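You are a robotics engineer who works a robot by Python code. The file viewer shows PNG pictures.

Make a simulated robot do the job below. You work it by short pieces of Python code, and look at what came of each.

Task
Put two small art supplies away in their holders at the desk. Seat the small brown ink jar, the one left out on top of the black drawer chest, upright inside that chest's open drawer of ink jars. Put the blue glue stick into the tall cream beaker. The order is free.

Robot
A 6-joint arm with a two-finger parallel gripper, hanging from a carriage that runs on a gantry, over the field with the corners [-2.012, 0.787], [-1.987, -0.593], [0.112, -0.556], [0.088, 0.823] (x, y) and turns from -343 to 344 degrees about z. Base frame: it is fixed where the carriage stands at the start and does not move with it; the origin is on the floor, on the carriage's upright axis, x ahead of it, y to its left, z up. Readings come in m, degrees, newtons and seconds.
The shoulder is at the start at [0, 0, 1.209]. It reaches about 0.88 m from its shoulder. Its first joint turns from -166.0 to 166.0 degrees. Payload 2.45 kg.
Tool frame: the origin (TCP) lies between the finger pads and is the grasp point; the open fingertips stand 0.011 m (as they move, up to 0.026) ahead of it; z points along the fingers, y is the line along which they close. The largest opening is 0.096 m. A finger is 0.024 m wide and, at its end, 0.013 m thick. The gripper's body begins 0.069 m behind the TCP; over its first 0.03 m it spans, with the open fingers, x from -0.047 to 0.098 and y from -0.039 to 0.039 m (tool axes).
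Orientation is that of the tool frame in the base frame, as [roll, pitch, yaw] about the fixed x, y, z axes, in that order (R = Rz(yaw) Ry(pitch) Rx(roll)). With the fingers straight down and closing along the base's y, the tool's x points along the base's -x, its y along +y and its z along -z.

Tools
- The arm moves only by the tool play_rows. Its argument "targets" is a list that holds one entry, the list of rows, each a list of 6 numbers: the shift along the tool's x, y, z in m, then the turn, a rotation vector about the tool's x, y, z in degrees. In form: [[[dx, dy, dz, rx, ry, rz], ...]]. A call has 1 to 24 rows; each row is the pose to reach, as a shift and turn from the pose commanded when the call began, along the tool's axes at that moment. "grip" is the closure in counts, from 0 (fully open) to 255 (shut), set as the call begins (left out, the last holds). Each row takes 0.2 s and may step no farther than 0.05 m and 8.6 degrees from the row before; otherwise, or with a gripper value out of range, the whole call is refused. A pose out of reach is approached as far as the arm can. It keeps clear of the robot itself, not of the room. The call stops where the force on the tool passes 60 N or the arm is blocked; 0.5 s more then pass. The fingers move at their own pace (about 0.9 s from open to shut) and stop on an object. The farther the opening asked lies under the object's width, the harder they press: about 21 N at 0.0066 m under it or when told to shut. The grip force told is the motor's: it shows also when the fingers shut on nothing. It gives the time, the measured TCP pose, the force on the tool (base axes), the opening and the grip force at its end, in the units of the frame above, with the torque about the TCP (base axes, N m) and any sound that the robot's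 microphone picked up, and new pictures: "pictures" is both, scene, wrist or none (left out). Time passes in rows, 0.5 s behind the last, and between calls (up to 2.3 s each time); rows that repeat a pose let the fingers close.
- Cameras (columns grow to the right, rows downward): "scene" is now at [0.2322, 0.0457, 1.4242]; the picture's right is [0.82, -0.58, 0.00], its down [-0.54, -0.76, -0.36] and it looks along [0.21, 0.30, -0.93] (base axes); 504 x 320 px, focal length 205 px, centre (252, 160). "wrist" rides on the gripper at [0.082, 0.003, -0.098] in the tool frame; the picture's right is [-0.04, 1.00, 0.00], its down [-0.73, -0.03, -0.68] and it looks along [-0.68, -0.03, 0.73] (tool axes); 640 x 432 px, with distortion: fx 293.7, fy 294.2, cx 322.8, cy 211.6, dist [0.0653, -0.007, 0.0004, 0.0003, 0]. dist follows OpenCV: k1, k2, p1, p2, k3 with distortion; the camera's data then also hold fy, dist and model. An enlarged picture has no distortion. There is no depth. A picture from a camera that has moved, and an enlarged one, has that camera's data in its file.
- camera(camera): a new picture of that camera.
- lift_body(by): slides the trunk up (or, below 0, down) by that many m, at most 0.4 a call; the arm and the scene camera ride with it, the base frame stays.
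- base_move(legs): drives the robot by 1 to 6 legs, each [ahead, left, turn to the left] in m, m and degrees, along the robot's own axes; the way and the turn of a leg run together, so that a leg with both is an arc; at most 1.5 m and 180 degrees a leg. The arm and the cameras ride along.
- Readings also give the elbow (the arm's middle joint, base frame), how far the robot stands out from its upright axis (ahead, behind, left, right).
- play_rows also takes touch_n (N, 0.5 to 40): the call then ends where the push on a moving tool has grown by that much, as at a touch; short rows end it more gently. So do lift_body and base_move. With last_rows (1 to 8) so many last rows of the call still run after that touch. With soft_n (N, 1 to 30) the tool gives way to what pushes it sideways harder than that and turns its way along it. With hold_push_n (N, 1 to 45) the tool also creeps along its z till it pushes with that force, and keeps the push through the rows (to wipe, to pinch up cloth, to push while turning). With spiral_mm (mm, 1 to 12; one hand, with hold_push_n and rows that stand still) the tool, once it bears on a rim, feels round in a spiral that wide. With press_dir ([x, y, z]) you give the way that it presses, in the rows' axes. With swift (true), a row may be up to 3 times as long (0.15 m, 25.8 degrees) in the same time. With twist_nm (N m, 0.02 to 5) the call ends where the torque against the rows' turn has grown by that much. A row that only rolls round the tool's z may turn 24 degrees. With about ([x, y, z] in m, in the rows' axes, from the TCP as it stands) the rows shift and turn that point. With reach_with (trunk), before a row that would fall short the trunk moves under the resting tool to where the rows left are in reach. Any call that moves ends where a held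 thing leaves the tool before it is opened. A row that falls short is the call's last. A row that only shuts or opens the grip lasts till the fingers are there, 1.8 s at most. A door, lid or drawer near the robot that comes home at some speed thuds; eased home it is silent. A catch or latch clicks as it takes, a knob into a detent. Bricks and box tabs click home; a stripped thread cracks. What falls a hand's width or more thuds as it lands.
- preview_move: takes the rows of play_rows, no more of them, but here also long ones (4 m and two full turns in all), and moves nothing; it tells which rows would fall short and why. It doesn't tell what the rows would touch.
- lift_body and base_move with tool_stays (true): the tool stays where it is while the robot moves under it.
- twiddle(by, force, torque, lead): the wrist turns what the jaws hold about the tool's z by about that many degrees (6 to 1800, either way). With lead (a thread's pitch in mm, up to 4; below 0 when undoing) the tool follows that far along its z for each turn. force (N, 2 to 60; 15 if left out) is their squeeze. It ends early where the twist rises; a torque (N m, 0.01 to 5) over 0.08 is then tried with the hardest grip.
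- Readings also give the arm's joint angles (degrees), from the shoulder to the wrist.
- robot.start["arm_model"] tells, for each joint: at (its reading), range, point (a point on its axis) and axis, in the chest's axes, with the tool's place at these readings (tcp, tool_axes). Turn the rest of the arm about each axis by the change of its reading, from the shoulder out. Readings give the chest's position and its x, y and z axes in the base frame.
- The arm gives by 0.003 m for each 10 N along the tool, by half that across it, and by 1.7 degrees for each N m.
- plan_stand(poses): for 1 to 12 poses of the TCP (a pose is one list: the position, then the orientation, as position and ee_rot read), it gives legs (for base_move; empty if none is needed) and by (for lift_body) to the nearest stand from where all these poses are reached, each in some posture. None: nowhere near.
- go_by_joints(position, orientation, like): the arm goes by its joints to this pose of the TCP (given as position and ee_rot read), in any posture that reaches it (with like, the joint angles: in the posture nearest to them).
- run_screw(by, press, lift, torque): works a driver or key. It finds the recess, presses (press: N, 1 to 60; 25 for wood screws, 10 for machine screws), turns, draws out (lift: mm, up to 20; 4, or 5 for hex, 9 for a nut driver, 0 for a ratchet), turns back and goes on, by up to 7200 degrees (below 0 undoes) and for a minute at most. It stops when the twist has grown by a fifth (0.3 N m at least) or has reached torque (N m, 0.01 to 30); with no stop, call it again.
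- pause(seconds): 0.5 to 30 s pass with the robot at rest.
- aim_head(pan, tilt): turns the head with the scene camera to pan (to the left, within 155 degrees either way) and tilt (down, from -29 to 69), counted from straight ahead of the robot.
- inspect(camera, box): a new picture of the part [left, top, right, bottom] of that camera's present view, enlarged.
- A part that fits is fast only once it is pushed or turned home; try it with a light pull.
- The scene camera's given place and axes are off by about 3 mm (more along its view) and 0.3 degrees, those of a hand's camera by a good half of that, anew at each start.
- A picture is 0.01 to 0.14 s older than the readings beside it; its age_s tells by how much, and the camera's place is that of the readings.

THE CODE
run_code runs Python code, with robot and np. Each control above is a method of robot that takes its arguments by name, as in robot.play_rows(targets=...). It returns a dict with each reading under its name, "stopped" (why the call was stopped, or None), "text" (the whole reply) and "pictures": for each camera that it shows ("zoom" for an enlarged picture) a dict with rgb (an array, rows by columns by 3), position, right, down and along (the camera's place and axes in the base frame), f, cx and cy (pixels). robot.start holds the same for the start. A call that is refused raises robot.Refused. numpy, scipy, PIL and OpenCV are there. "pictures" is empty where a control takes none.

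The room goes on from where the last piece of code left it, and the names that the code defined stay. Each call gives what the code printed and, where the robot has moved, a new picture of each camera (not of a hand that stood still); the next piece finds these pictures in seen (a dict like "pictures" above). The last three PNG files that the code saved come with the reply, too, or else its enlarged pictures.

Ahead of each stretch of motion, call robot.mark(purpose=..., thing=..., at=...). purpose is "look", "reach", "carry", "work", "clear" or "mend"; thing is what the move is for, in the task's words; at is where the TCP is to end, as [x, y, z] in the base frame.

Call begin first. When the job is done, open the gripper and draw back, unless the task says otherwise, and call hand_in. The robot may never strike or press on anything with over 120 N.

Request:
begin()

```text
The code runs in /workdir/runs/start0.
clock: 0.0
position: [0.5352, 0.3405, 1.1773]
ee_rot: [-180.0, -0.1, -179.9]
wrist_force: [-0.5, 0.4, 0.0]
torque: [0.04, 0.0, 0.01]
width: 0.0963
gripper_force: 0.0
joint angles: [-32.4, 99.6, 0.0, 15.3, 0.0, -114.9, 32.5]
elbow: [0.2869, 0.1819, 1.3056]
trunk travel left (down, up): [-0.403, 0.199]
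robot x, y, heading: [0.0021, -0.0006, -0.3]
stands out: [0.588, 0.095, 0.41, 0.095]
chest position: [-0.0003, -0.0003, 1.2096]
chest axes: [[1.0, 0.0, 0.0], [0.0, 1.0, 0.0], [0.0, 0.0, 1.0]]
head pan, tilt: [54.8, 68.8]
at 0 s; pictures: scene, wrist
```

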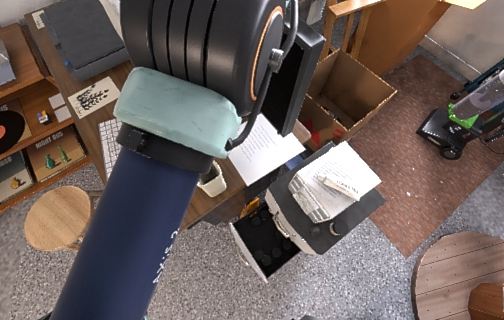

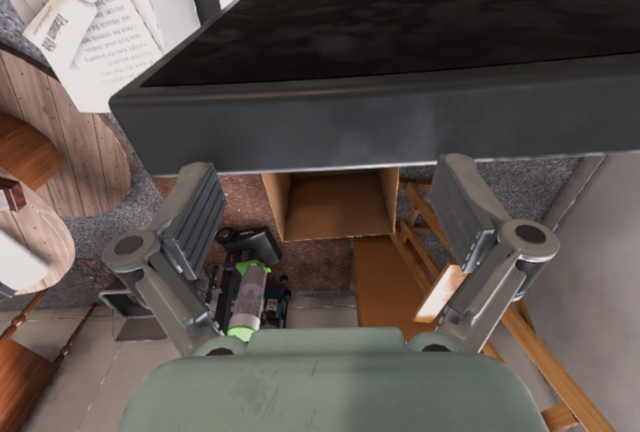

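```python
import PIL.Image as I
print(robot.start.keys())
print(robot.start['text'])
print(robot.start['arm_model'])
for k,v in robot.start['pictures'].items():
    print(k,{a:b for a,b in v.items() if a!='rgb'})
def sv(p,n): I.fromarray(p['rgb']).save(n)
z1=robot.inspect(camera='scene',box=[220,130,400,290]); sv(z1['pictures']['zoom'],'a.png')
z2=robot.inspect(camera='scene',box=[170,130,270,220]); sv(z2['pictures']['zoom'],'b.png')
z3=robot.inspect(camera='scene',box=[300,195,370,255]); sv(z3['pictures']['zoom'],'c.png')
print({a:b for a,b in z1['pictures']['zoom'].items() if a!='rgb'})
```

```text
dict_keys(['stopped', 'text', 'clock', 'position', 'ee_rot', 'wrist_force', 'torque', 'width', 'gripper_force', 'joint angles', 'elbow', 'trunk travel left (down, up)', 'robot x, y, heading', 'stands out', 'chest position', 'chest axes', 'head pan, tilt', 'pictures', 'arm_model'])
clock: 0.0
position: [0.5352, 0.3405, 1.1773]
ee_rot: [-180.0, -0.1, -179.9]
wrist_force: [-0.5, 0.4, 0.0]
torque: [0.04, 0.0, 0.01]
width: 0.0963
gripper_force: 0.0
joint angles: [-32.4, 99.6, 0.0, 15.3, 0.0, -114.9, 32.5]
elbow: [0.2869, 0.1819, 1.3056]
trunk travel left (down, up): [-0.403, 0.199]
robot x, y, heading: [0.0021, -0.0006, -0.3]
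stands out: [0.588, 0.095, 0.41, 0.095]
chest position: [-0.0003, -0.0003, 1.2096]
chest axes: [[1.0, 0.0, 0.0], [0.0, 1.0, 0.0], [0.0, 0.0, 1.0]]
head pan, tilt: [54.8, 68.8]
{'at': [-32.45, 99.55, 0.0, 15.29, 0.0, -114.86, 32.45], 'range': [[-164.0, 164.0], [-66.0, 124.0], [0.0, 0.0], [2.0, 147.0], [-164.0, 164.0], [-115.0, 55.0], [-172.0, 172.0]], 'point': [[0.0, 0.0, 0.1009], [0.0, 0.0, 0.0], [0.0884, 0.0562, 0.0176], [0.2895, 0.1841, 0.0947], [0.3769, 0.2396, 0.1025], [0.5352, 0.3403, 0.1894], [0.5352, 0.3403, 0.1194]], 'axis': [[0.0, 0.0, -1.0], [0.5366, -0.8439, 0.0], [0.0, 0.0, 0.0], [0.5366, -0.8439, 0.0], [0.7658, 0.4869, 0.4202], [0.5365, -0.8439, 0.0], [-0.0003, -0.0002, -1.0]], 'slides': [False, False, False, False, False, False, False], 'tcp': [0.5351, 0.3402, -0.0322], 'tool_axes': [[-1.0, 0.0001, 0.0003], [0.0001, 1.0, -0.0002], [-0.0003, -0.0002, -1.0]]}
scene {'position': array([0.2322, 0.0457, 1.4242]), 'right': array([ 0.8173, -0.5761,  0.    ]), 'down': array([-0.537 , -0.7618, -0.3624]), 'along': array([ 0.2088,  0.2962, -0.932 ]), 'f': 205.3, 'cx': 252.0, 'cy': 160.0, 'age_s': 0.027}
wrist {'position': array([0.4523, 0.3425, 1.2752]), 'right': array([ 0.0385,  0.9993, -0.001 ]), 'down': array([ 0.7331, -0.0275,  0.6796]), 'along': array([ 0.679 , -0.0269, -0.7336]), 'f': 293.7, 'cx': 322.8, 'cy': 211.6, 'fy': 294.2, 'dist': array([ 0.0653, -0.007 ,  0.0004,  0.0003,  0.    ]), 'model': 'radial', 'age_s': 0.031}
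{'position': array([0.2322, 0.0457, 1.4242]), 'right': array([ 0.8173, -0.5761,  0.    ]), 'down': array([-0.537 , -0.7618, -0.3624]), 'along': array([ 0.2088,  0.2962, -0.932 ]), 'f': 410.5, 'cx': 136.0, 'cy': 60.0, 'age_s': 0.027}
at 0 s; pictures: a.png, b.png, c.png
```

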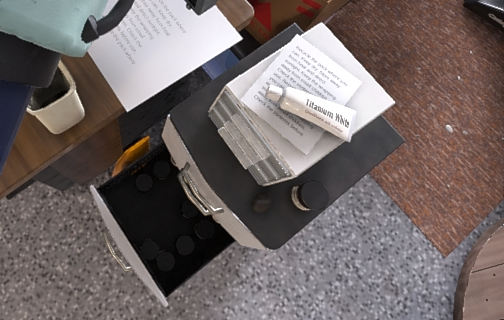

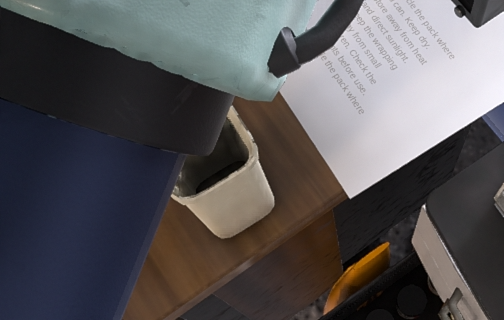

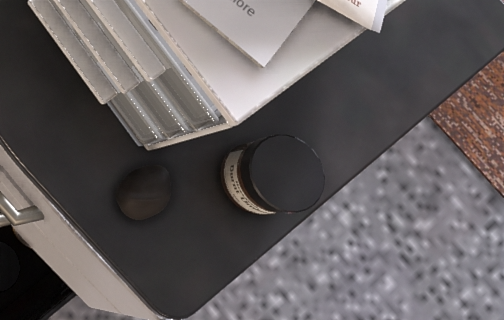

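```python
import cv2
def gam(a,g=0.5): return (255*(a/255.)**g).astype(np.uint8)
def zoom(cam,box,name,g=1.0,s=2):
    z=robot.inspect(camera=cam,box=box)['pictures']['zoom']
    a=gam(z['rgb'],g)
    I.fromarray(cv2.resize(a,None,fx=s,fy=s,interpolation=cv2.INTER_CUBIC)).save(name)
    print(name,z['rgb'].shape,z['f'],z['cx'],z['cy'])
    return z
za=zoom('scene',[295,205,350,245],'a.png',0.55)
zb=zoom('scene',[222,195,312,285],'b.png',0.45)
zc=zoom('scene',[20,20,200,200],'c.png',0.8)
```

```text
a.png (320, 504, 3) 1642.2 -312.0 -360.0
b.png (320, 504, 3) 729.9 198.7 -124.4
c.png (320, 504, 3) 364.9 448.0 248.9
at 0 s; pictures: a.png, b.png, c.png
```

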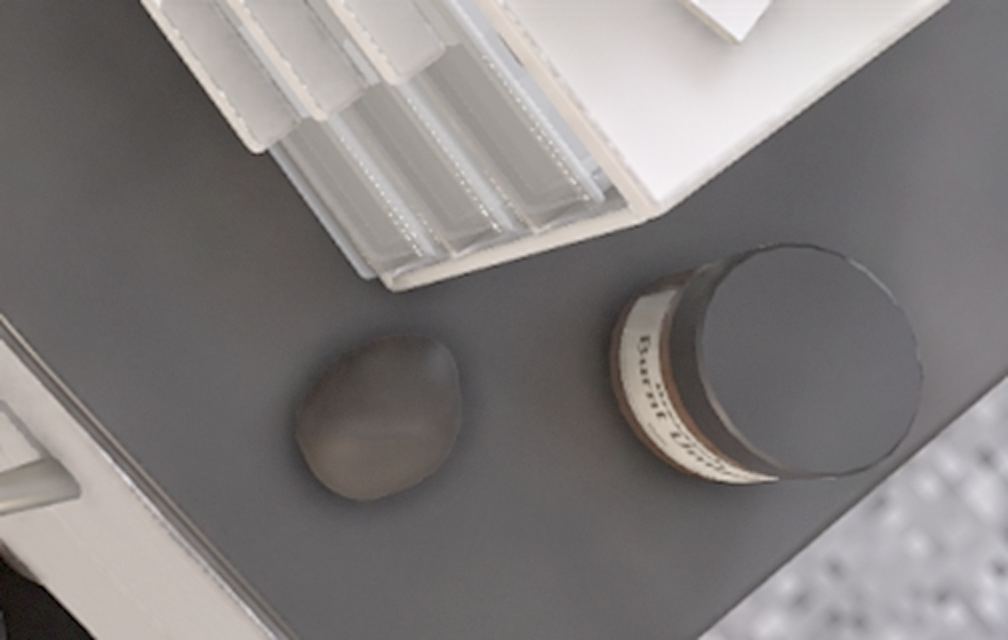

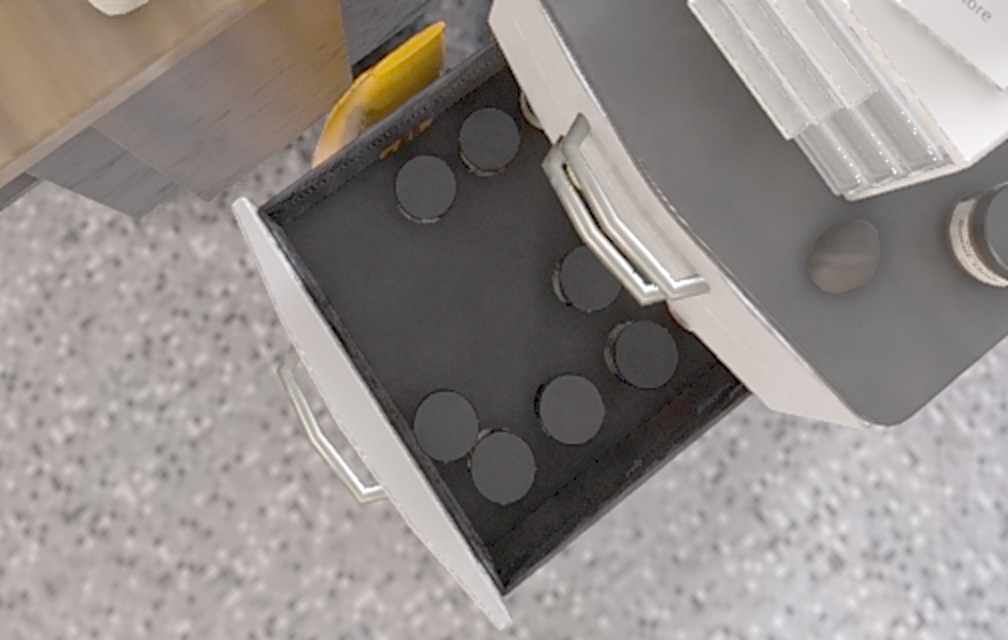

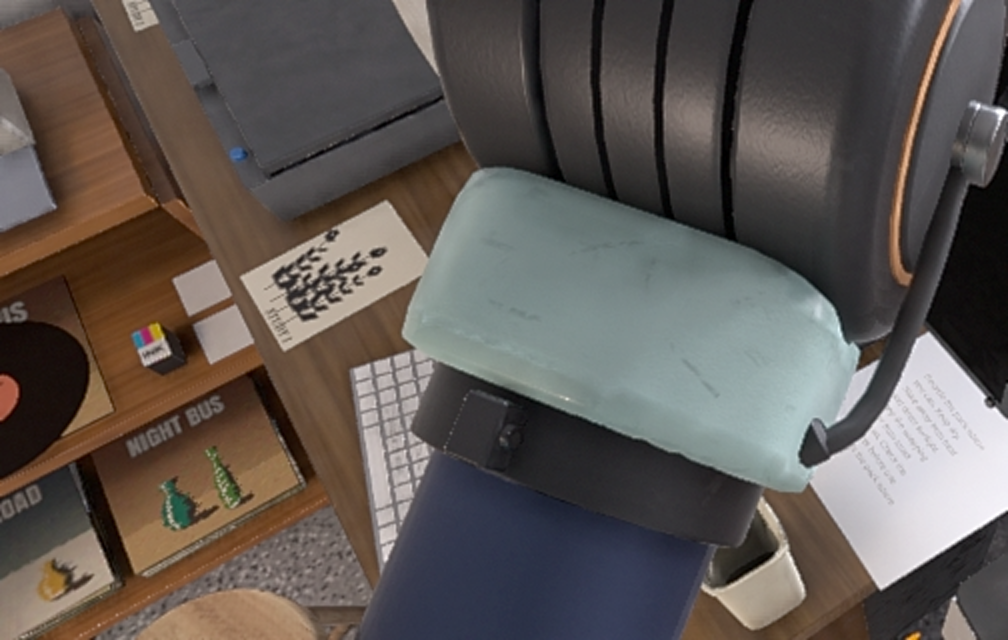

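```python
def ray(p,u,v):
    if 'dist' in p and p.get('dist') is not None:
        K=np.array([[p['f'],0,p['cx']],[0,p['fy'],p['cy']],[0,0,1]])
        x,y=cv2.undistortPoints(np.array([[[u,v]]],float),K,np.array(p['dist'],float))[0,0]
    else:
        x=(u-p['cx'])/p['f'];y=(v-p['cy'])/p.get('fy',p['f'])
    d=np.array(p['along'])+x*np.array(p['right'])+y*np.array(p['down'])
    return np.array(p['position'],float),d/np.linalg.norm(d)
def onz(p,u,v,z):
    o,d=ray(p,u,v); return o+d*(z-o[2])/d[2]
def tri(*rs):
    A=np.zeros((3,3));b=np.zeros(3)
    for o,d in rs:
        M=np.eye(3)-np.outer(d,d);A+=M;b+=M@o
    x=np.linalg.solve(A,b)
    return x,[round(float(np.linalg.norm(np.cross(x-o,d))),4) for o,d in rs]
def proj(p,X):
    X=np.atleast_2d(X)-p['position']
    x=X@p['right']/(X@p['along']);y=X@p['down']/(X@p['along'])
    if p.get('dist') is not None:
        k1,k2,p1,p2,k3=p['dist'];r=x*x+y*y;s=1+k1*r+k2*r*r+k3*r**3
        x,y=x*s+2*p1*x*y+p2*(r+2*x*x),y*s+p1*(r+2*y*y)+2*p2*x*y
    return np.c_[p['cx']+p['f']*x,p['cy']+p.get('fy',p['f'])*y]
np.set_printoptions(precision=4,suppress=True)
S0=robot.start['pictures']['scene'];W0=robot.start['pictures']['wrist']
w1=zoom('wrist',[0,0,210,140],'a.png',1.0,s=1.5)
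s1=zoom('scene',[280,130,400,230],'b.png',1.0)
s2=zoom('scene',[220,0,360,160],'c.png',0.7)
```

```text
a.png (435, 640, 3) 936.7 977.7 649.8
b.png (320, 504, 3) 656.9 -29.6 96.0
c.png (320, 504, 3) 410.5 176.0 320.0
at 0 s; pictures: a.png, b.png, c.png
```

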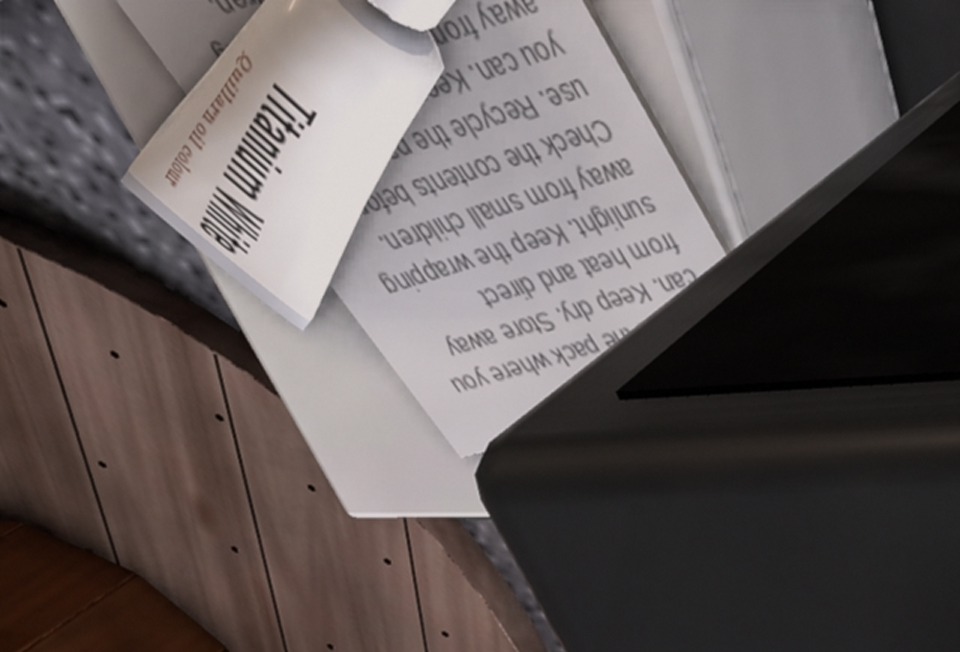

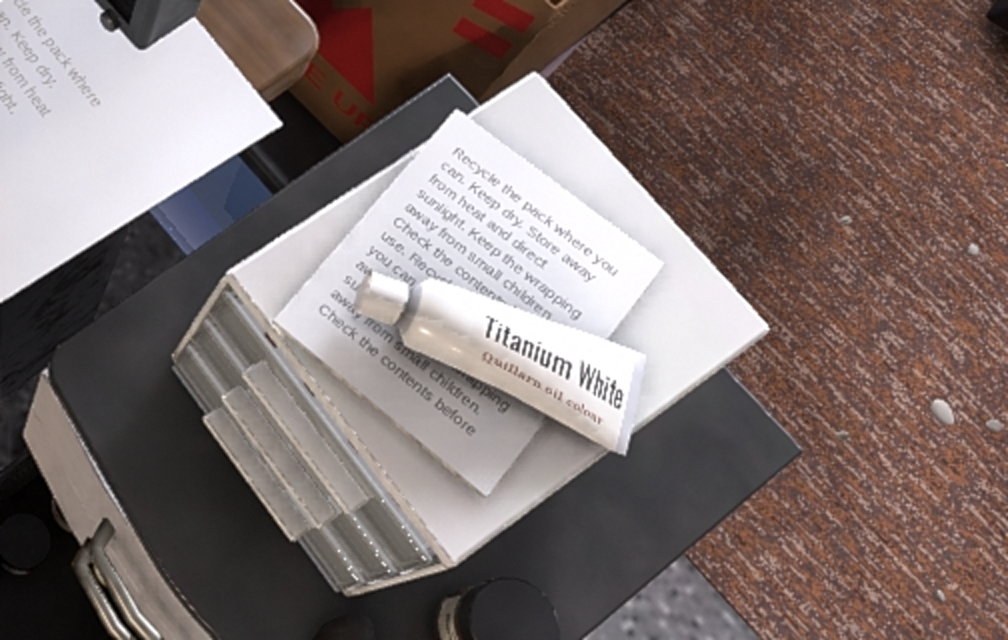

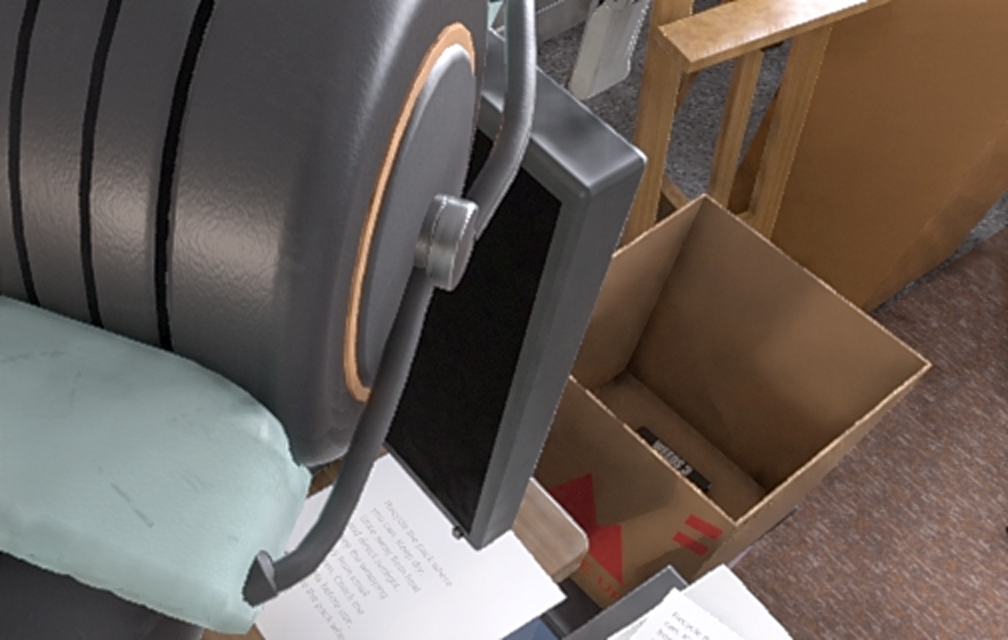

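```python
def R(p,u,v,s=2): return ray(p,(u+.5)/s-.5,(v+.5)/s-.5)
def Z(p,u,v,z,s=2): return onz(p,(u+.5)/s-.5,(v+.5)/s-.5,z)
print(w1.keys())
print('tube c1',tri(R(w1,305,329,1.5),R(s1,646,354)))
print('tube c2',tri(R(w1,122,182,1.5),R(s1,626,455)))
print('box far right corner',tri(R(w1,350,516,1.5),R(s1,769,328)))
print('paper',tri(R(w1,463,458,1.5),R(s1,663,264)))
print('screen corner',tri(R(w1,618,399,1.5),R(s2,560,203)))
print('monitor back corner',tri(ray(W0,151,175),R(s2,646,160)))
for z in (0.6,0.65,0.7,0.75):
    print(z,'jar lid',Z(za,808,359,z+.05),'lump',Z(za,380,415,z),'corner front',Z(zb,890,425,z),'corner back',Z(s1,802,452,z),Z(s1,449,73,z),Z(s1,55,347,z),'box base',Z(za,395,290,z))
print('box top front corner',Z(za,657,210,0.83))
```

```text
dict_keys(['position', 'right', 'down', 'along', 'f', 'cx', 'cy', 'age_s', 'rgb'])
tube c1 (array([ 0.5864, -0.019 ,  0.8268]), [0.0012, 0.0012])
tube c2 (array([ 0.5448, -0.0468,  0.827 ]), [0.0009, 0.0009])
box far right corner (array([ 0.6475, -0.0445,  0.8208]), [0.0006, 0.0006])
paper (array([0.6279, 0.0069, 0.8243]), [0.0005, 0.0005])
screen corner (array([0.5005, 0.2594, 1.1404]), [0.0009, 0.0009])
monitor back corner (array([0.5412, 0.2498, 1.1496]), [0.0013, 0.0013])
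0.6 jar lid [ 0.5185 -0.1053  0.65  ] lump [ 0.4451 -0.0658  0.6   ] corner front [ 0.4096 -0.1413  0.6   ] corner back [ 0.7563 -0.1446  0.6   ] [0.7579 0.1767 0.6   ] [0.4152 0.1783 0.6   ] box base [ 0.467  -0.0464  0.6   ]
0.65 jar lid [ 0.5    -0.0956  0.7   ] lump [ 0.4321 -0.059   0.65  ] corner front [ 0.3989 -0.1299  0.65  ] corner back [ 0.7245 -0.133   0.65  ] [0.726  0.1687 0.65  ] [0.4041 0.1702 0.65  ] box base [ 0.4527 -0.0408  0.65  ]
0.7 jar lid [ 0.4815 -0.0858  0.75  ] lump [ 0.4192 -0.0522  0.7   ] corner front [ 0.3881 -0.1186  0.7   ] corner back [ 0.6927 -0.1215  0.7   ] [0.6942 0.1608 0.7   ] [0.393  0.1622 0.7   ] box base [ 0.4385 -0.0352  0.7   ]
0.75 jar lid [ 0.463  -0.0761  0.8   ] lump [ 0.4063 -0.0455  0.75  ] corner front [ 0.3773 -0.1073  0.75  ] corner back [ 0.6609 -0.1099  0.75  ] [0.6623 0.1528 0.75  ] [0.3819 0.1541 0.75  ] box base [ 0.4242 -0.0296  0.75  ]
box top front corner [ 0.4479 -0.037   0.83  ]
at 0 s; pictures: none, as the robot has not moved
```

```python
for z in (0.3,0.35,0.4,0.45,0.5):
    print(z,'rim',Z(zb,505,595,z),Z(zb,748,392,z),Z(zb,262,208,z),Z(zb,495,42,z),'front',Z(zb,238,200,z),Z(zb,508,628,z))
    print('   lower corner of the upper drawers',Z(zb,772,410,z))
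for z in (0.25,0.3,0.35):
    print(z,[Z(zb,u,v,z)[:2] for u,v in [(426,185),(489,137),(592,277),(646,353),(572,408),(503,467),(446,424)]], np.linalg.norm(Z(zb,539,408,z)-Z(zb,605,408,z)))
for z in (.69,.70,.71): print(z,Z(za,808,359,z),np.linalg.norm(Z(za,697,359,z)-Z(za,920,359,z)),np.linalg.norm(Z(za,808,244,z)-Z(za,808,476,z)))
print('jar base edge',Z(za,611,350,.655),Z(za,650,445,.655),Z(za,720,482,.655))
```

```text
0.3 rim [ 0.1914 -0.1376  0.3   ] [ 0.4066 -0.1358  0.3   ] [0.1944 0.1658 0.3   ] [0.4073 0.1648 0.3   ] front [0.183  0.1808 0.3   ] [ 0.1814 -0.1543  0.3   ]
   lower corner of the upper drawers [ 0.4129 -0.1544  0.3   ]
0.35 rim [ 0.1932 -0.1295  0.35  ] [ 0.3989 -0.1277  0.35  ] [0.1961 0.1605 0.35  ] [0.3995 0.1595 0.35  ] front [0.1852 0.1748 0.35  ] [ 0.1837 -0.1454  0.35  ]
   lower corner of the upper drawers [ 0.4049 -0.1455  0.35  ]
0.4 rim [ 0.195  -0.1213  0.4   ] [ 0.3911 -0.1196  0.4   ] [0.1978 0.1552 0.4   ] [0.3917 0.1542 0.4   ] front [0.1874 0.1688 0.4   ] [ 0.1859 -0.1365  0.4   ]
   lower corner of the upper drawers [ 0.3968 -0.1366  0.4   ]
0.45 rim [ 0.1968 -0.1132  0.45  ] [ 0.3834 -0.1116  0.45  ] [0.1994 0.1498 0.45  ] [0.3839 0.1489 0.45  ] front [0.1896 0.1628 0.45  ] [ 0.1882 -0.1276  0.45  ]
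   lower corner of the upper drawers [ 0.3888 -0.1277  0.45  ]
0.5 rim [ 0.1986 -0.105   0.5   ] [ 0.3756 -0.1035  0.5   ] [0.2011 0.1445 0.5   ] [0.3761 0.1436 0.5   ] front [0.1918 0.1567 0.5   ] [ 0.1905 -0.1188  0.5   ]
   lower corner of the upper drawers [ 0.3808 -0.1188  0.5   ]
0.25 [array([0.3058, 0.1123]), array([0.3671, 0.1133]), array([ 0.3695, -0.0146]), array([ 0.3696, -0.0797]), array([ 0.3017, -0.0776]), array([ 0.237 , -0.0798]), array([ 0.2198, -0.033 ])] 0.04848180089474374
0.3 [array([0.3026, 0.1095]), array([0.3614, 0.1104]), array([ 0.3637, -0.012 ]), array([ 0.3637, -0.0744]), array([ 0.2988, -0.0724]), array([ 0.2368, -0.0744]), array([ 0.2204, -0.0296])] 0.04641733994708818
0.35 [array([0.2995, 0.1067]), array([0.3556, 0.1076]), array([ 0.3578, -0.0094]), array([ 0.3579, -0.069 ]), array([ 0.2958, -0.0671]), array([ 0.2366, -0.0691]), array([ 0.2209, -0.0263])] 0.04435287899943255
0.69 [ 0.5037 -0.0975  0.69  ] 0.04742766650971312 0.04752960043369746
0.7 [ 0.5    -0.0956  0.7   ] 0.046781689030692235 0.04688223458741992
0.71 [ 0.4963 -0.0936  0.71  ] 0.04613571155167135 0.04623486874114238
jar base edge [ 0.4821 -0.0777  0.655 ] [ 0.4754 -0.0974  0.655 ] [ 0.4827 -0.1119  0.655 ]
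at 0 s; pictures: none, as the robot has not moved
```

```python
from scipy.spatial.transform import Rotation as Ro, Slerp
from math import comb
def rot(e): return Ro.from_euler('xyz',e,degrees=True)
cmd={'p':np.array(robot.start['position'],float),'R':rot(robot.start['ee_rot'])}
def toolR(yaw,lean=0):
    # yaw: heading of tool x in base; lean>0: wrist displaced toward tool +x
    return Ro.from_euler('z',yaw,degrees=True)*Ro.from_euler('x',180,degrees=True)*Ro.from_euler('y',-lean,degrees=True)
def bez(P,t):
    n=len(P)-1;t=np.asarray(t)[:,None]
    return sum(comb(n,i)*(1-t)**(n-i)*t**i*np.array(P[i],float) for i in range(n+1))
def ease(n,a=0.25):
    t=np.linspace(0,1,2001);v=np.minimum(1,np.minimum(t,1-t)/a+0.08);s=np.cumsum(v);s=(s-s[0])/(s[-1]-s[0])
    return np.interp(np.arange(1,n+1)/n,t,s)
def path(ctrl,R1,n,r0=0,r1=1):
    P=bez([cmd['p']]+list(ctrl),np.linspace(0,1,500))
    L=np.r_[0,np.cumsum(np.linalg.norm(np.diff(P,axis=0),axis=1))]
    s=ease(n)
    pts=np.c_[[np.interp(s*L[-1],L,P[:,k]) for k in range(3)]].T
    sl=Slerp([0,1],Ro.concatenate([cmd['R'],R1]))
    return [(p,sl(float(np.clip((u-r0)/(r1-r0),0,1)))) for p,u in zip(pts,s)]
def rows(poses):
    Ri=cmd['R'].inv()
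    return [[float(x) for x in np.r_[Ri.apply(p-cmd['p']),(Ri*Rr).as_rotvec(degrees=True)]] for p,Rr in poses]
def steps(poses):
    q=[(cmd['p'],cmd['R'])]+poses
    return max(np.linalg.norm(a[0]-b[0]) for a,b in zip(q,q[1:])),max(np.degrees((a[1].inv()*b[1]).magnitude()) for a,b in zip(q,q[1:]))
def play(poses,**k):
    r=robot.play_rows(targets=[rows(poses)],**k)
    print(r['text'])
    if r['stopped']: cmd['p']=np.array(r['position'],float);cmd['R']=rot(r['ee_rot'])
    else: cmd['p'],cmd['R']=np.array(poses[-1][0]),poses[-1][1]
    return r
RJ=toolR(-90,14);print(RJ.as_matrix())
G=np.array([0.50,-0.095,0.683]);zJ=RJ.as_matrix()[:,2]
pre=G-0.125*zJ
ps=path([[0.50,0.10,1.21],[0.50,-0.20,1.17],pre],RJ,20,0.08,0.92)
print(steps(ps));print(np.array([p for p,_ in ps]))
print(robot.preview_move(targets=[rows(ps)])['text'])
# finger geometry from the wrist picture
Rm=rot(robot.start['ee_rot'])
for u,v in [(103,258),(560,240),(213,165),(440,156),(183,166),(470,156)]:
    o,d=ray(W0,u,v);o=Rm.inv().apply(o-robot.start['position']);d=Rm.inv().apply(d)
    print(u,v,o+d*(0.012-o[0])/d[0])
```

```text
[[ 0.     -1.     -0.    ]
 [-0.9703 -0.      0.2419]
 [-0.2419  0.     -0.9703]]
(np.float64(0.04716400077535497), np.float64(6.852684787331661))
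[[ 0.534   0.3321  1.1784]
 [ 0.5316  0.3144  1.1805]
 [ 0.5281  0.2874  1.1832]
 [ 0.5239  0.2509  1.1856]
 [ 0.5192  0.2056  1.1864]
 [ 0.5151  0.1587  1.1845]
 [ 0.5115  0.112   1.1791]
 [ 0.5085  0.0659  1.1696]
 [ 0.506   0.0211  1.155 ]
 [ 0.5039 -0.0211  1.1342]
 [ 0.5024 -0.0591  1.1064]
 [ 0.5013 -0.0907  1.0715]
 [ 0.5006 -0.114   1.0306]
 [ 0.5003 -0.1288  0.9859]
 [ 0.5001 -0.1358  0.9393]
 [ 0.5    -0.1366  0.8939]
 [ 0.5    -0.1338  0.8572]
 [ 0.5    -0.13    0.8302]
 [ 0.5    -0.1269  0.8126]
 [ 0.5    -0.1252  0.8043]]
would fall short: row 2, 3, 4, 5, 6, 7, 8, 9, 10, 11, 12, 13, 14, 15, 16, 17, 18, 19, 20 (row 2: joint 3 at its end (1 is at the shoulder); short by 0.019 m and 0.0 degrees; another posture of the arm reaches the last pose; with reach_with the robot looks for a place from which the rows are in reach)
103 258 [ 0.012  -0.0683 -0.0392]
560 240 [ 0.012   0.0702 -0.0367]
213 165 [ 0.012  -0.0486  0.0105]
440 156 [0.012  0.0493 0.0115]
183 166 [ 0.012  -0.0615  0.0104]
470 156 [0.012  0.0613 0.0105]
at 0 s; pictures: scene, wrist
```

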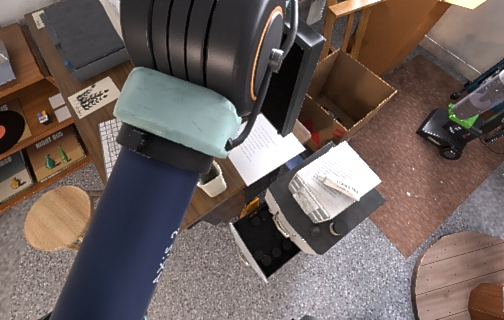

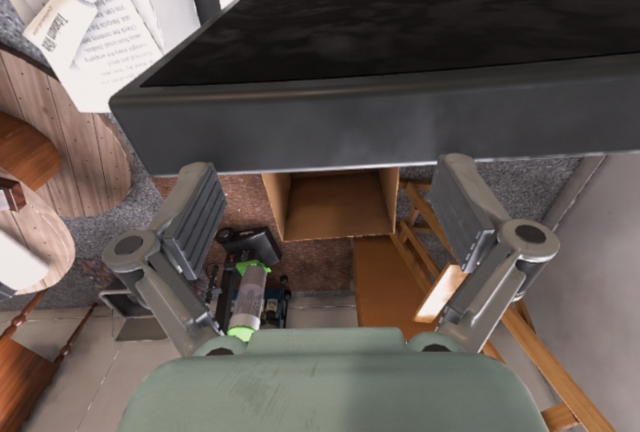

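```python
from scipy.optimize import least_squares
AM=robot.start['arm_model'];q0=np.array(AM['at']);PT=np.array(AM['point']);AX=np.array(AM['axis']);RG=np.array(AM['range'])
T0=np.array(AM['tool_axes']).T
def fk(q):
    Rc=np.eye(3);t=np.zeros(3);pts=[]
    for i in range(7):
        pts.append(Rc@PT[i]+t)
        if i==2: continue
        Ri=Ro.from_rotvec(AX[i]/np.linalg.norm(AX[i])*np.radians(q[i]-q0[i])).as_matrix()
        t=Rc@(PT[i]-Ri@PT[i])+t;Rc=Rc@Ri
    return Rc@np.array(AM['tcp'])+t,Ro.from_matrix(Rc@T0),np.array(pts)
idx=[0,1,3,4,5,6]
def ik(p,Rr,qs,chest,cax=np.eye(3)):
    C=Ro.from_matrix(np.array(cax).T)
    pl=C.inv().apply(np.array(p)-chest);Rl=C.inv()*Rr
    def f(x):
        q=np.zeros(7);q[idx]=x;a,b,_=fk(q)
        return np.r_[a-pl,0.2*(b.inv()*Rl).as_rotvec()]
    s=least_squares(f,np.clip(np.array(qs)[idx],RG[idx,0]+1e-3,RG[idx,1]-1e-3),bounds=(RG[idx,0],RG[idx,1]),x_scale=50,xtol=1e-10,ftol=1e-12,gtol=1e-14)
    q=np.zeros(7);q[idx]=s.x
    return q,np.linalg.norm(s.fun),C.apply(fk(q)[2])+chest
def check(ps,qs,chest,cax=np.eye(3),every=1):
    q=np.array(qs,float)
    for i,(p,Rr) in enumerate(ps):
        q[3]=max(q[3],25)
        q,e,pts=ik(p,Rr,q,np.array(chest),cax)
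        if i%every==0 or i==len(ps)-1 or e>1e-3: print(i+1,np.round(p,3),np.round(q[idx]),round(e,4),'elbow',np.round(pts[3],2),'wrist',np.round(pts[5],2))
    return q
ps=path([[0.635,0.17,1.18],[0.66,0.0,1.16],[0.51,-0.19,1.05],pre],RJ,21,0.15,0.95)
print(steps(ps));check(ps,q0,robot.start['chest position'])
print(robot.preview_move(targets=[rows(ps)])['text'])
```

```text
(np.float64(0.04472794634118882), np.float64(6.852684787331636))
1 [0.539 0.334 1.177] [ -32.  101.   13.    0. -113.   32.] 0.0003 elbow [0.29 0.18 1.31] wrist [0.54 0.33 1.4 ]
2 [0.547 0.319 1.177] [ -30.  100.   14.    0. -114.   30.] 0.0 elbow [0.3  0.17 1.31] wrist [0.55 0.32 1.4 ]
3 [0.559 0.297 1.177] [ -28.  100.   15.    0. -115.   28.] 0.0004 elbow [0.3  0.16 1.3 ] wrist [0.56 0.3  1.4 ]
4 [0.573 0.267 1.177] [ -25.  100.   15.    0. -115.   25.] 0.0013 elbow [0.31 0.14 1.3 ] wrist [0.57 0.27 1.4 ]
5 [0.587 0.228 1.174] [ -21.   99.   15.    0. -115.   19.] 0.0037 elbow [0.32 0.12 1.3 ] wrist [0.59 0.23 1.4 ]
6 [0.599 0.185 1.17 ] [ -17.   99.   16.    1. -115.    8.] 0.0089 elbow [0.33 0.1  1.3 ] wrist [0.61 0.18 1.39]
7 [0.607 0.141 1.162] [ -13.   98.   16.    2. -115.   -2.] 0.0151 elbow [0.34 0.07 1.3 ] wrist [0.62 0.14 1.39]
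8 [0.609 0.098 1.152] [  -8.   97.   16.    3. -115.  -13.] 0.0224 elbow [0.34 0.05 1.29] wrist [0.63 0.09 1.38]
9 [0.607 0.056 1.138] [  -4.   96.   15.    4. -115.  -24.] 0.0306 elbow [0.35 0.02 1.28] wrist [0.64 0.04 1.36]
10 [0.6   0.015 1.12 ] [   0.   95.   15.    6. -115.  -35.] 0.0394 elbow [ 0.35 -0.    1.28] wrist [ 0.65 -0.01  1.34]
11 [ 0.59  -0.022  1.098] [   5.   93.   15.    7. -115.  -45.] 0.0484 elbow [ 0.35 -0.03  1.26] wrist [ 0.65 -0.05  1.32]
12 [ 0.576 -0.056  1.072] [   8.   90.   15.    9. -115.  -56.] 0.057 elbow [ 0.35 -0.05  1.25] wrist [ 0.65 -0.1   1.29]
13 [ 0.562 -0.085  1.041] [  12.   86.   17.   10. -115.  -66.] 0.0646 elbow [ 0.35 -0.07  1.22] wrist [ 0.65 -0.14  1.26]
14 [ 0.546 -0.108  1.006] [  15.   81.   21.   11. -115.  -76.] 0.0703 elbow [ 0.34 -0.09  1.19] wrist [ 0.64 -0.17  1.21]
15 [ 0.531 -0.125  0.967] [  18.   72.   31.   13. -115.  -84.] 0.0725 elbow [ 0.33 -0.11  1.13] wrist [ 0.62 -0.2   1.17]
16 [ 0.519 -0.135  0.926] [  20.   43.   80.   17. -115.  -87.] 0.0575 elbow [ 0.25 -0.09  0.97] wrist [ 0.51 -0.19  1.11]
17 [ 0.509 -0.137  0.885] [  21.   40.   79.   17. -115.  -95.] 0.042 elbow [ 0.24 -0.09  0.96] wrist [ 0.5  -0.19  1.08]
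18 [ 0.504 -0.135  0.852] [  21.   38.   78.   16. -115. -101.] 0.0275 elbow [ 0.23 -0.09  0.95] wrist [ 0.5  -0.19  1.05]
19 [ 0.501 -0.131  0.828] [  20.   37.   77.   15. -115. -104.] 0.0152 elbow [ 0.23 -0.08  0.95] wrist [ 0.5  -0.19  1.03]
20 [ 0.5   -0.127  0.812] [  20.   36.   76.   15. -115. -104.] 0.0063 elbow [ 0.22 -0.08  0.94] wrist [ 0.5  -0.18  1.02]
21 [ 0.5   -0.125  0.804] [  20.   35.   76.   15. -115. -104.] 0.0019 elbow [ 0.22 -0.08  0.94] wrist [ 0.5  -0.18  1.02]
would fall short: row 6, 7, 8, 9, 10, 11, 12, 13, 14, 15, 16, 17, 18, 19, 20, 21 (row 6: joint 3 at its end (1 is at the shoulder); short by 0.045 m and 7.0 degrees; another posture of the arm reaches the last pose; with reach_with the robot looks for a place from which the rows are in reach)
at 0 s; pictures: scene, wrist
```

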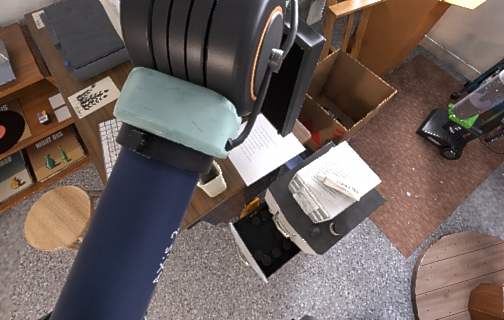

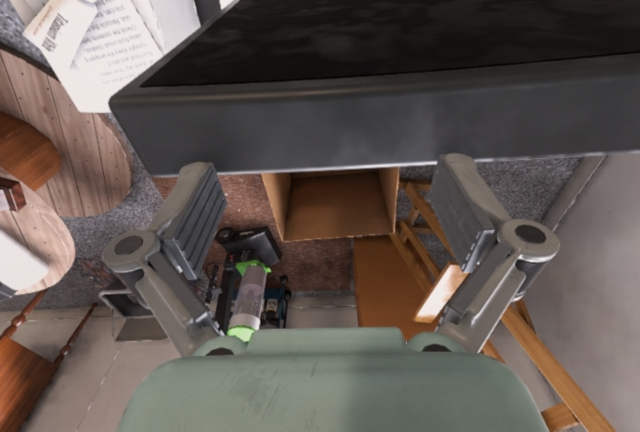

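```python
CH=np.array(robot.start['chest position'])
RJ=toolR(-93,11);zJ=RJ.as_matrix()[:,2]
pre=G-0.10*zJ
qp,e,pts=ik(pre,RJ,[20,35,0,76,15,-110,-100],CH);print(qp,e)
def sm(t,a,b):
    u=np.clip((t-a)/(b-a),0,1);return u*u*(3-2*u)
n=23;ps=[]
off=cmd['p']-(fk(q0)[0]+CH)
for i in range(1,n+1):
    t=i/n
    w=np.array([sm(t,0,.8),sm(t,.17,1),0,sm(t,.17,1),sm(t,.1,.9),sm(t,.1,.9),sm(t,.03,.97)])
    q=q0+(qp-q0)*w
    q[5]+=4*sm(t,0,.25)*(1-sm(t,.6,1))
    a,b,_=fk(q);ps.append((a+CH+off*(1-t),b))
ps[-1]=(pre,RJ)
print(steps(ps));check(ps,q0,CH)
print(robot.preview_move(targets=[rows(ps)])['text'])
```

```text
[  17.4166   32.7456    0.       76.7444   11.4864 -111.8568 -100.3531] 2.29248285320608e-16
(np.float64(0.052823582280128796), np.float64(6.062316852423997))
1 [0.539 0.337 1.177] [ -32.  101.   13.   -0. -113.   32.] 0.0003 elbow [0.29 0.18 1.31] wrist [0.54 0.34 1.4 ]
2 [0.548 0.327 1.177] [ -31.  101.   13.   -0. -112.   31.] 0.0003 elbow [0.29 0.17 1.31] wrist [0.54 0.32 1.4 ]
3 [0.562 0.311 1.177] [ -29.  101.   13.    0. -111.   28.] 0.0002 elbow [0.3  0.16 1.31] wrist [0.55 0.31 1.4 ]
4 [0.579 0.289 1.178] [ -26.  101.   13.    0. -110.   24.] 0.0002 elbow [0.31 0.15 1.31] wrist [0.57 0.28 1.4 ]
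5 [0.596 0.261 1.174] [ -23.  100.   13.    1. -109.   19.] 0.0001 elbow [0.31 0.14 1.31] wrist [0.58 0.25 1.39]
6 [0.613 0.228 1.164] [ -20.   98.   15.    1. -109.   12.] 0.0 elbow [0.32 0.12 1.3 ] wrist [0.6  0.22 1.38]
7 [0.629 0.191 1.148] [ -16.   95.   18.    2. -110.    5.] 0.0 elbow [0.33 0.1  1.28] wrist [0.62 0.18 1.37]
8 [0.643 0.151 1.127] [ -12.   92.   22.    3. -110.   -3.] 0.0 elbow [0.34 0.08 1.26] wrist [0.63 0.14 1.35]
9 [0.654 0.108 1.102] [  -8.   88.   26.    3. -110.  -11.] 0.0 elbow [0.35 0.05 1.23] wrist [0.64 0.09 1.32]
10 [0.661 0.065 1.073] [  -4.   84.   30.    4. -110.  -20.] 0.0 elbow [0.35 0.03 1.21] wrist [0.65 0.05 1.29]
11 [0.662 0.023 1.042] [  -0.   79.   34.    5. -109.  -29.] 0.0 elbow [0.35 0.   1.18] wrist [0.65 0.   1.26]
12 [ 0.658 -0.018  1.009] [   3.   74.   39.    6. -109.  -39.] 0.0 elbow [ 0.35 -0.02  1.15] wrist [ 0.64 -0.04  1.23]
13 [ 0.648 -0.054  0.976] [   7.   69.   44.    7. -109.  -48.] 0.0 elbow [ 0.34 -0.04  1.11] wrist [ 0.63 -0.08  1.2 ]
14 [ 0.635 -0.085  0.943] [  10.   63.   49.    8. -109.  -57.] 0.0 elbow [ 0.33 -0.06  1.08] wrist [ 0.62 -0.11  1.16]
15 [ 0.617 -0.109  0.912] [  13.   58.   53.    9. -109.  -65.] 0.0 elbow [ 0.31 -0.07  1.05] wrist [ 0.6  -0.14  1.13]
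16 [ 0.597 -0.125  0.883] [  15.   53.   58.   10. -109.  -73.] 0.0 elbow [ 0.29 -0.08  1.03] wrist [ 0.58 -0.16  1.1 ]
17 [ 0.576 -0.133  0.857] [  17.   48.   62.   10. -109.  -80.] 0.0 elbow [ 0.28 -0.08  1.  ] wrist [ 0.56 -0.17  1.08]
18 [ 0.557 -0.133  0.834] [  17.   44.   66.   11. -110.  -87.] 0.0 elbow [ 0.26 -0.08  0.98] wrist [ 0.54 -0.17  1.05]
19 [ 0.539 -0.127  0.816] [  17.   40.   70.   11. -110.  -92.] 0.0 elbow [ 0.24 -0.08  0.96] wrist [ 0.53 -0.17  1.03]
20 [ 0.523 -0.122  0.801] [  17.   37.   73.   11. -111.  -96.] 0.0 elbow [ 0.23 -0.07  0.95] wrist [ 0.52 -0.16  1.02]
21 [ 0.511 -0.117  0.79 ] [  17.   35.   75.   11. -111.  -99.] 0.0 elbow [ 0.22 -0.07  0.94] wrist [ 0.51 -0.16  1.01]
22 [ 0.502 -0.115  0.783] [  17.   33.   76.   11. -112. -100.] 0.0 elbow [ 0.21 -0.07  0.93] wrist [ 0.5  -0.16  1.  ]
23 [ 0.499 -0.114  0.781] [  17.   33.   77.   11. -112. -100.] 0.0 elbow [ 0.21 -0.07  0.93] wrist [ 0.5  -0.16  1.  ]
every row is in reach
at 0 s; pictures: scene, wrist
```

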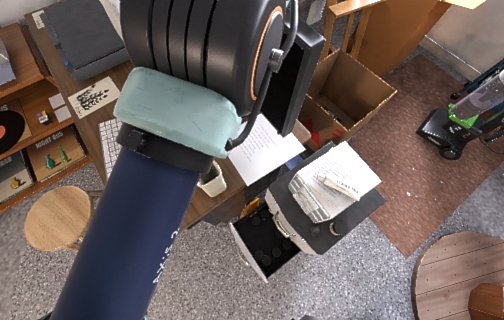

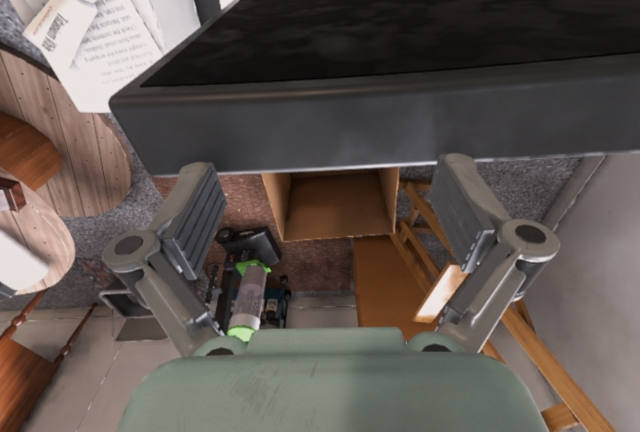

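```python
def resample(dense,n,a=0.25):
    P=np.array([p for p,_ in dense]);Rs=Ro.concatenate([r for _,r in dense])
    d=np.hypot(np.linalg.norm(np.diff(P,axis=0),axis=1),0.25*(Rs[:-1].inv()*Rs[1:]).magnitude())+1e-9
    L=np.r_[0,np.cumsum(d)];L/=L[-1];sl=Slerp(L,Rs);s=np.clip(ease(n,a),0,1)
    return [(np.array([np.interp(u,L,P[:,k]) for k in range(3)]),sl(u)) for u in s]
dense=[]
for t in np.linspace(0,1,200):
    w=np.array([sm(t,0,.8),sm(t,.17,1),0,sm(t,.17,1),sm(t,.1,.9),sm(t,.1,.9),sm(t,.03,.97)])
    q=q0+(qp-q0)*w
    q[5]+=4*sm(t,0,.25)*(1-sm(t,.6,1))
    a,b,_=fk(q);dense.append((a+CH+off*(1-t),b))
ps=resample(dense,23,0.2)
print(steps(ps));pv=robot.preview_move(targets=[rows(ps)])['text'];print(pv)
if 'every row' in pv:
    robot.mark(purpose='reach',thing='small brown ink jar',at=list(map(float,G)))
    r=play(ps)
```

```text
(np.float64(0.04230980239945763), np.float64(6.712490091806499))
every row is in reach
clock: 5.1
position: [0.4989, -0.1134, 0.7816]
ee_rot: [-179.7, 10.9, -93.2]
wrist_force: [-0.4, -0.4, -0.2]
torque: [0.02, 0.01, -0.02]
width: 0.0963
gripper_force: 0.1
joint angles: [17.5, 32.4, 0.0, 77.6, 11.6, -111.9, -100.1]
elbow: [0.2091, -0.0673, 0.9293]
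joints allow a turn about the tool's z of: [270.0, -70.0]
trunk travel left (down, up): [-0.403, 0.199]
robot x, y, heading: [0.0021, -0.0006, -0.3]
stands out: [0.567, 0.094, 0.121, 0.241]
chest position: [-0.0003, -0.0003, 1.2096]
chest axes: [[1.0, 0.0, 0.0], [0.0, 1.0, -0.0001], [0.0, 0.0001, 1.0]]
head pan, tilt: [54.8, 68.8]
at 5 s; pictures: scene, wrist
```

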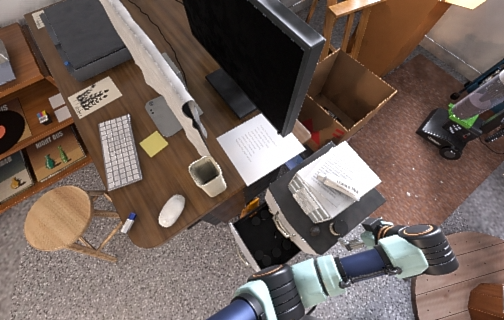

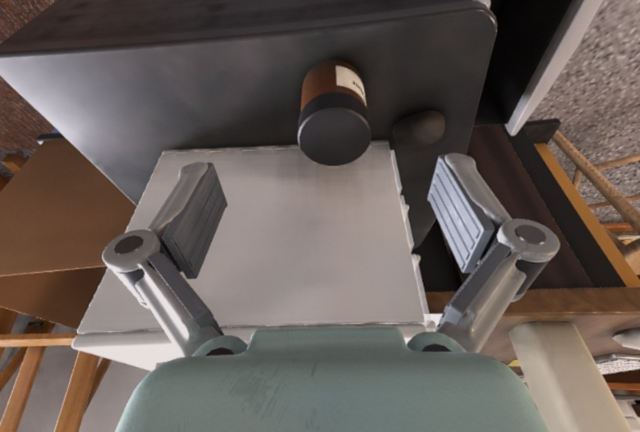

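```python
S1=seen['scene'];W1=seen['wrist']
wj=zoom('wrist',[250,45,460,185],'a.png',0.7,s=1.5)
sg=zoom('scene',[100,195,170,245],'b.png',0.9)
sb=zoom('scene',[110,20,270,210],'c.png',0.9,s=2.5)
```

```text
a.png (435, 640, 3) 904.6 223.3 509.2
b.png (320, 504, 3) 1313.7 1000.8 -224.0
c.png (320, 504, 3) 345.7 356.4 235.8
at 5 s; pictures: a.png, b.png, c.png
```

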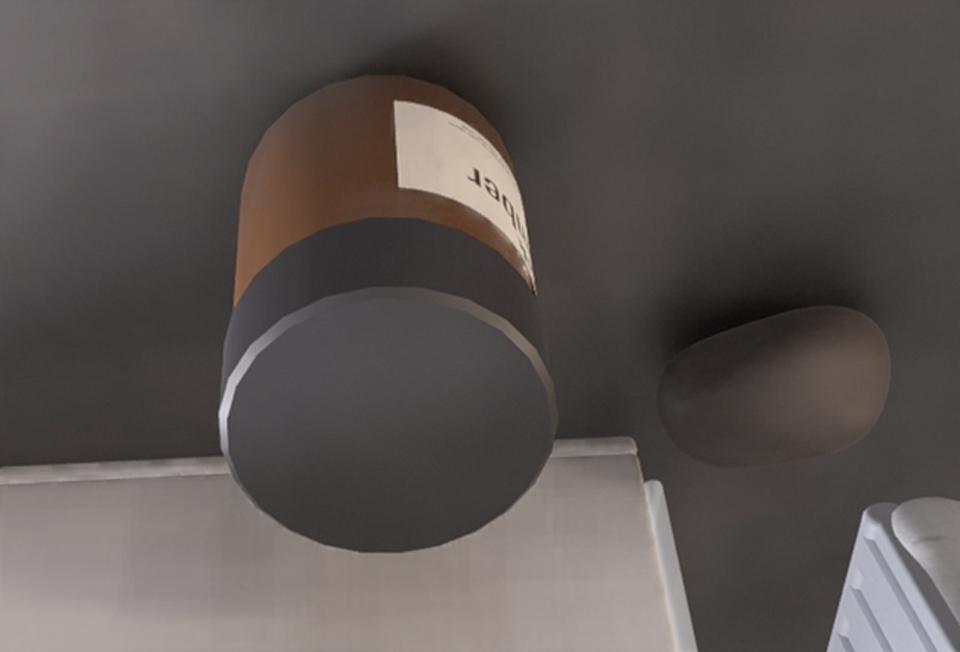

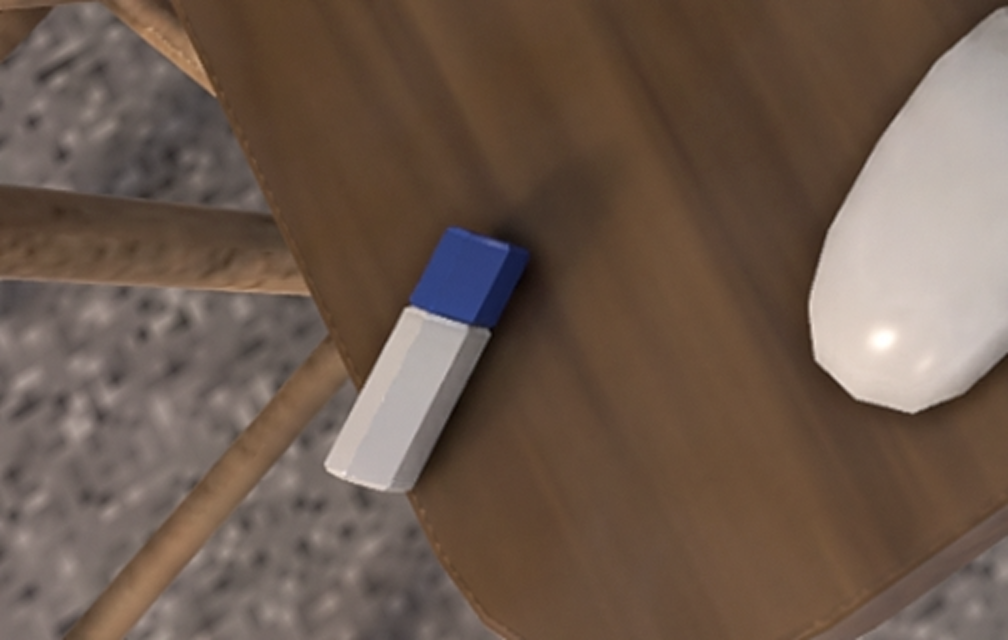

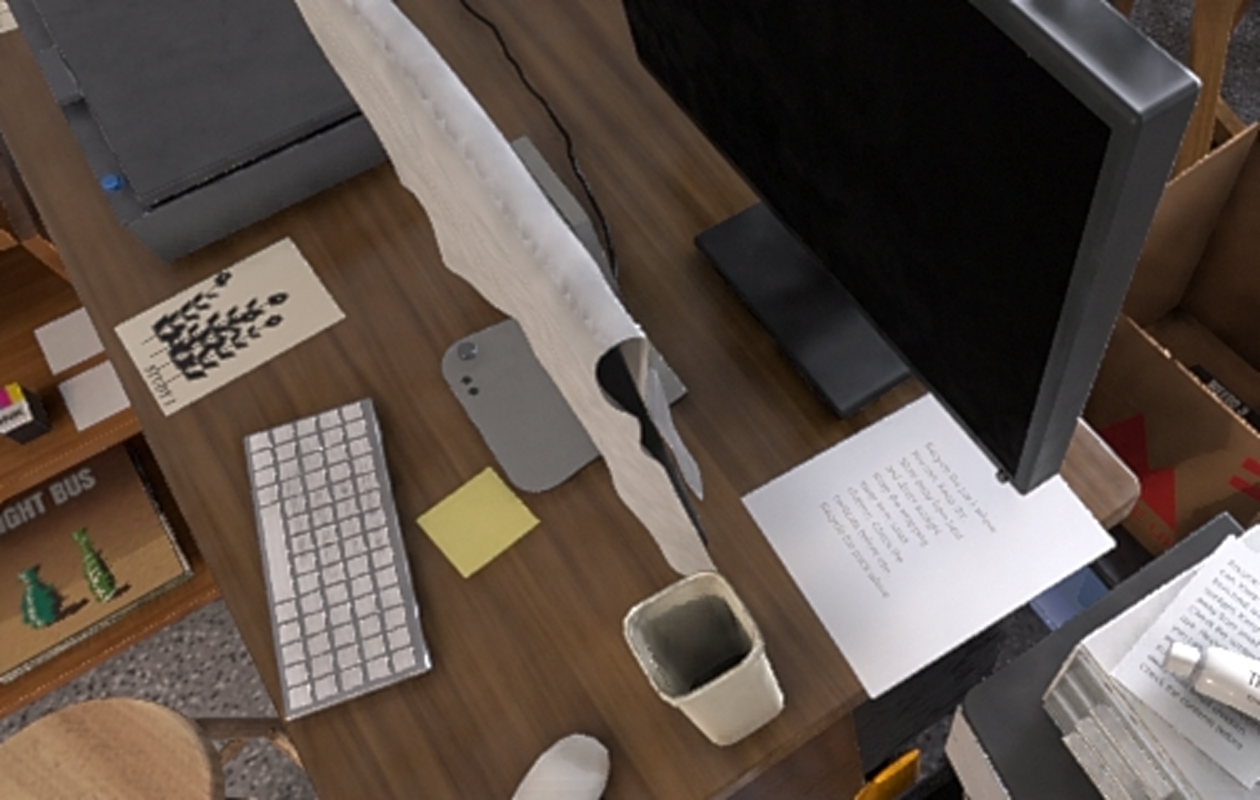

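```python
lidw=[(219,420),(228,374),(258,333),(300,304),(388,287),(430,289),(500,315),(545,365),(557,415),(543,468),(500,518),(450,543),(385,553),(320,543),(262,508),(230,463)]
lids=[(697,355),(712,295),(745,255),(795,243),(850,259),(895,300),(921,375),(905,432),(860,470),(800,476),(750,455),(715,412)]
def f(x):
    c=x[:2];z=x[2];r=x[3]
    return [np.linalg.norm(Z(wj,u,v,z,1.5)[:2]-c)-r for u,v in lidw]+[0.5*(np.linalg.norm(Z(za,u,v,z)[:2]-c-x[4:6])-r) for u,v in lids]+list(0.3*x[4:6])
s=least_squares(f,[.5,-.095,.7,.023,0,0]);print(s.x,np.abs(s.fun).max())
c=s.x[:2];rj=s.x[3]
for z in (0.645,0.65,0.655,0.66):
    print(z,[round(np.linalg.norm(Z(wj,u,v,z,1.5)[:2]-c),4) for u,v in [(385,74),(325,86),(272,124),(445,85),(490,123)]])
for z in (0.68,0.685,0.69):
    print(z,[round(np.linalg.norm(Z(wj,u,v,z,1.5)[:2]-c),4) for u,v in [(388,217),(325,228),(465,232)]])
print('box base corner',tri(R(wj,633,438,1.5),R(za,395,290)))
print('chest back corner',tri(ray(W1,2,57),R(s1,802,452)))
print('lump',tri(R(wj,775,385,1.5),R(za,380,415)))
print('box side',onz(W1,163,151,.655),onz(W1,388,141,.655))
wd=zoom('wrist',[430,0,640,180],'a.png',0.6,s=1.5)
we=zoom('wrist',[400,250,640,432],'b.png',0.7,s=1.5)
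sk=zoom('scene',[175,145,245,205],'c.png',0.7)
```

```text
[ 0.492  -0.0919  0.72    0.0227  0.0005  0.0001] 0.00042333880174555416
0.645 [np.float64(0.0104), np.float64(0.012), np.float64(0.0175), np.float64(0.0139), np.float64(0.019)]
0.65 [np.float64(0.0129), np.float64(0.0139), np.float64(0.0178), np.float64(0.0153), np.float64(0.0189)]
0.655 [np.float64(0.0154), np.float64(0.016), np.float64(0.0185), np.float64(0.017), np.float64(0.0192)]
0.66 [np.float64(0.0179), np.float64(0.0182), np.float64(0.0196), np.float64(0.0189), np.float64(0.0199)]
0.68 [np.float64(0.0069), np.float64(0.0099), np.float64(0.0132)]
0.685 [np.float64(0.01), np.float64(0.0118), np.float64(0.0141)]
0.69 [np.float64(0.013), np.float64(0.0141), np.float64(0.0156)]
box base corner (array([ 0.4482, -0.0393,  0.6646]), [0.0004, 0.0004])
chest back corner (array([ 0.7134, -0.128 ,  0.6596]), [0.0048, 0.0048])
lump (array([ 0.4262, -0.056 ,  0.6727]), [0.0001, 0.0001])
box side [ 0.6522 -0.0379  0.655 ] [ 0.4457 -0.0306  0.655 ]
a.png (435, 640, 3) 734.6 -146.0 509.7
b.png (435, 640, 3) 725.4 -136.2 -89.0
c.png (320, 504, 3) 1094.8 476.0 80.0
at 5 s; pictures: a.png, b.png, c.png
```

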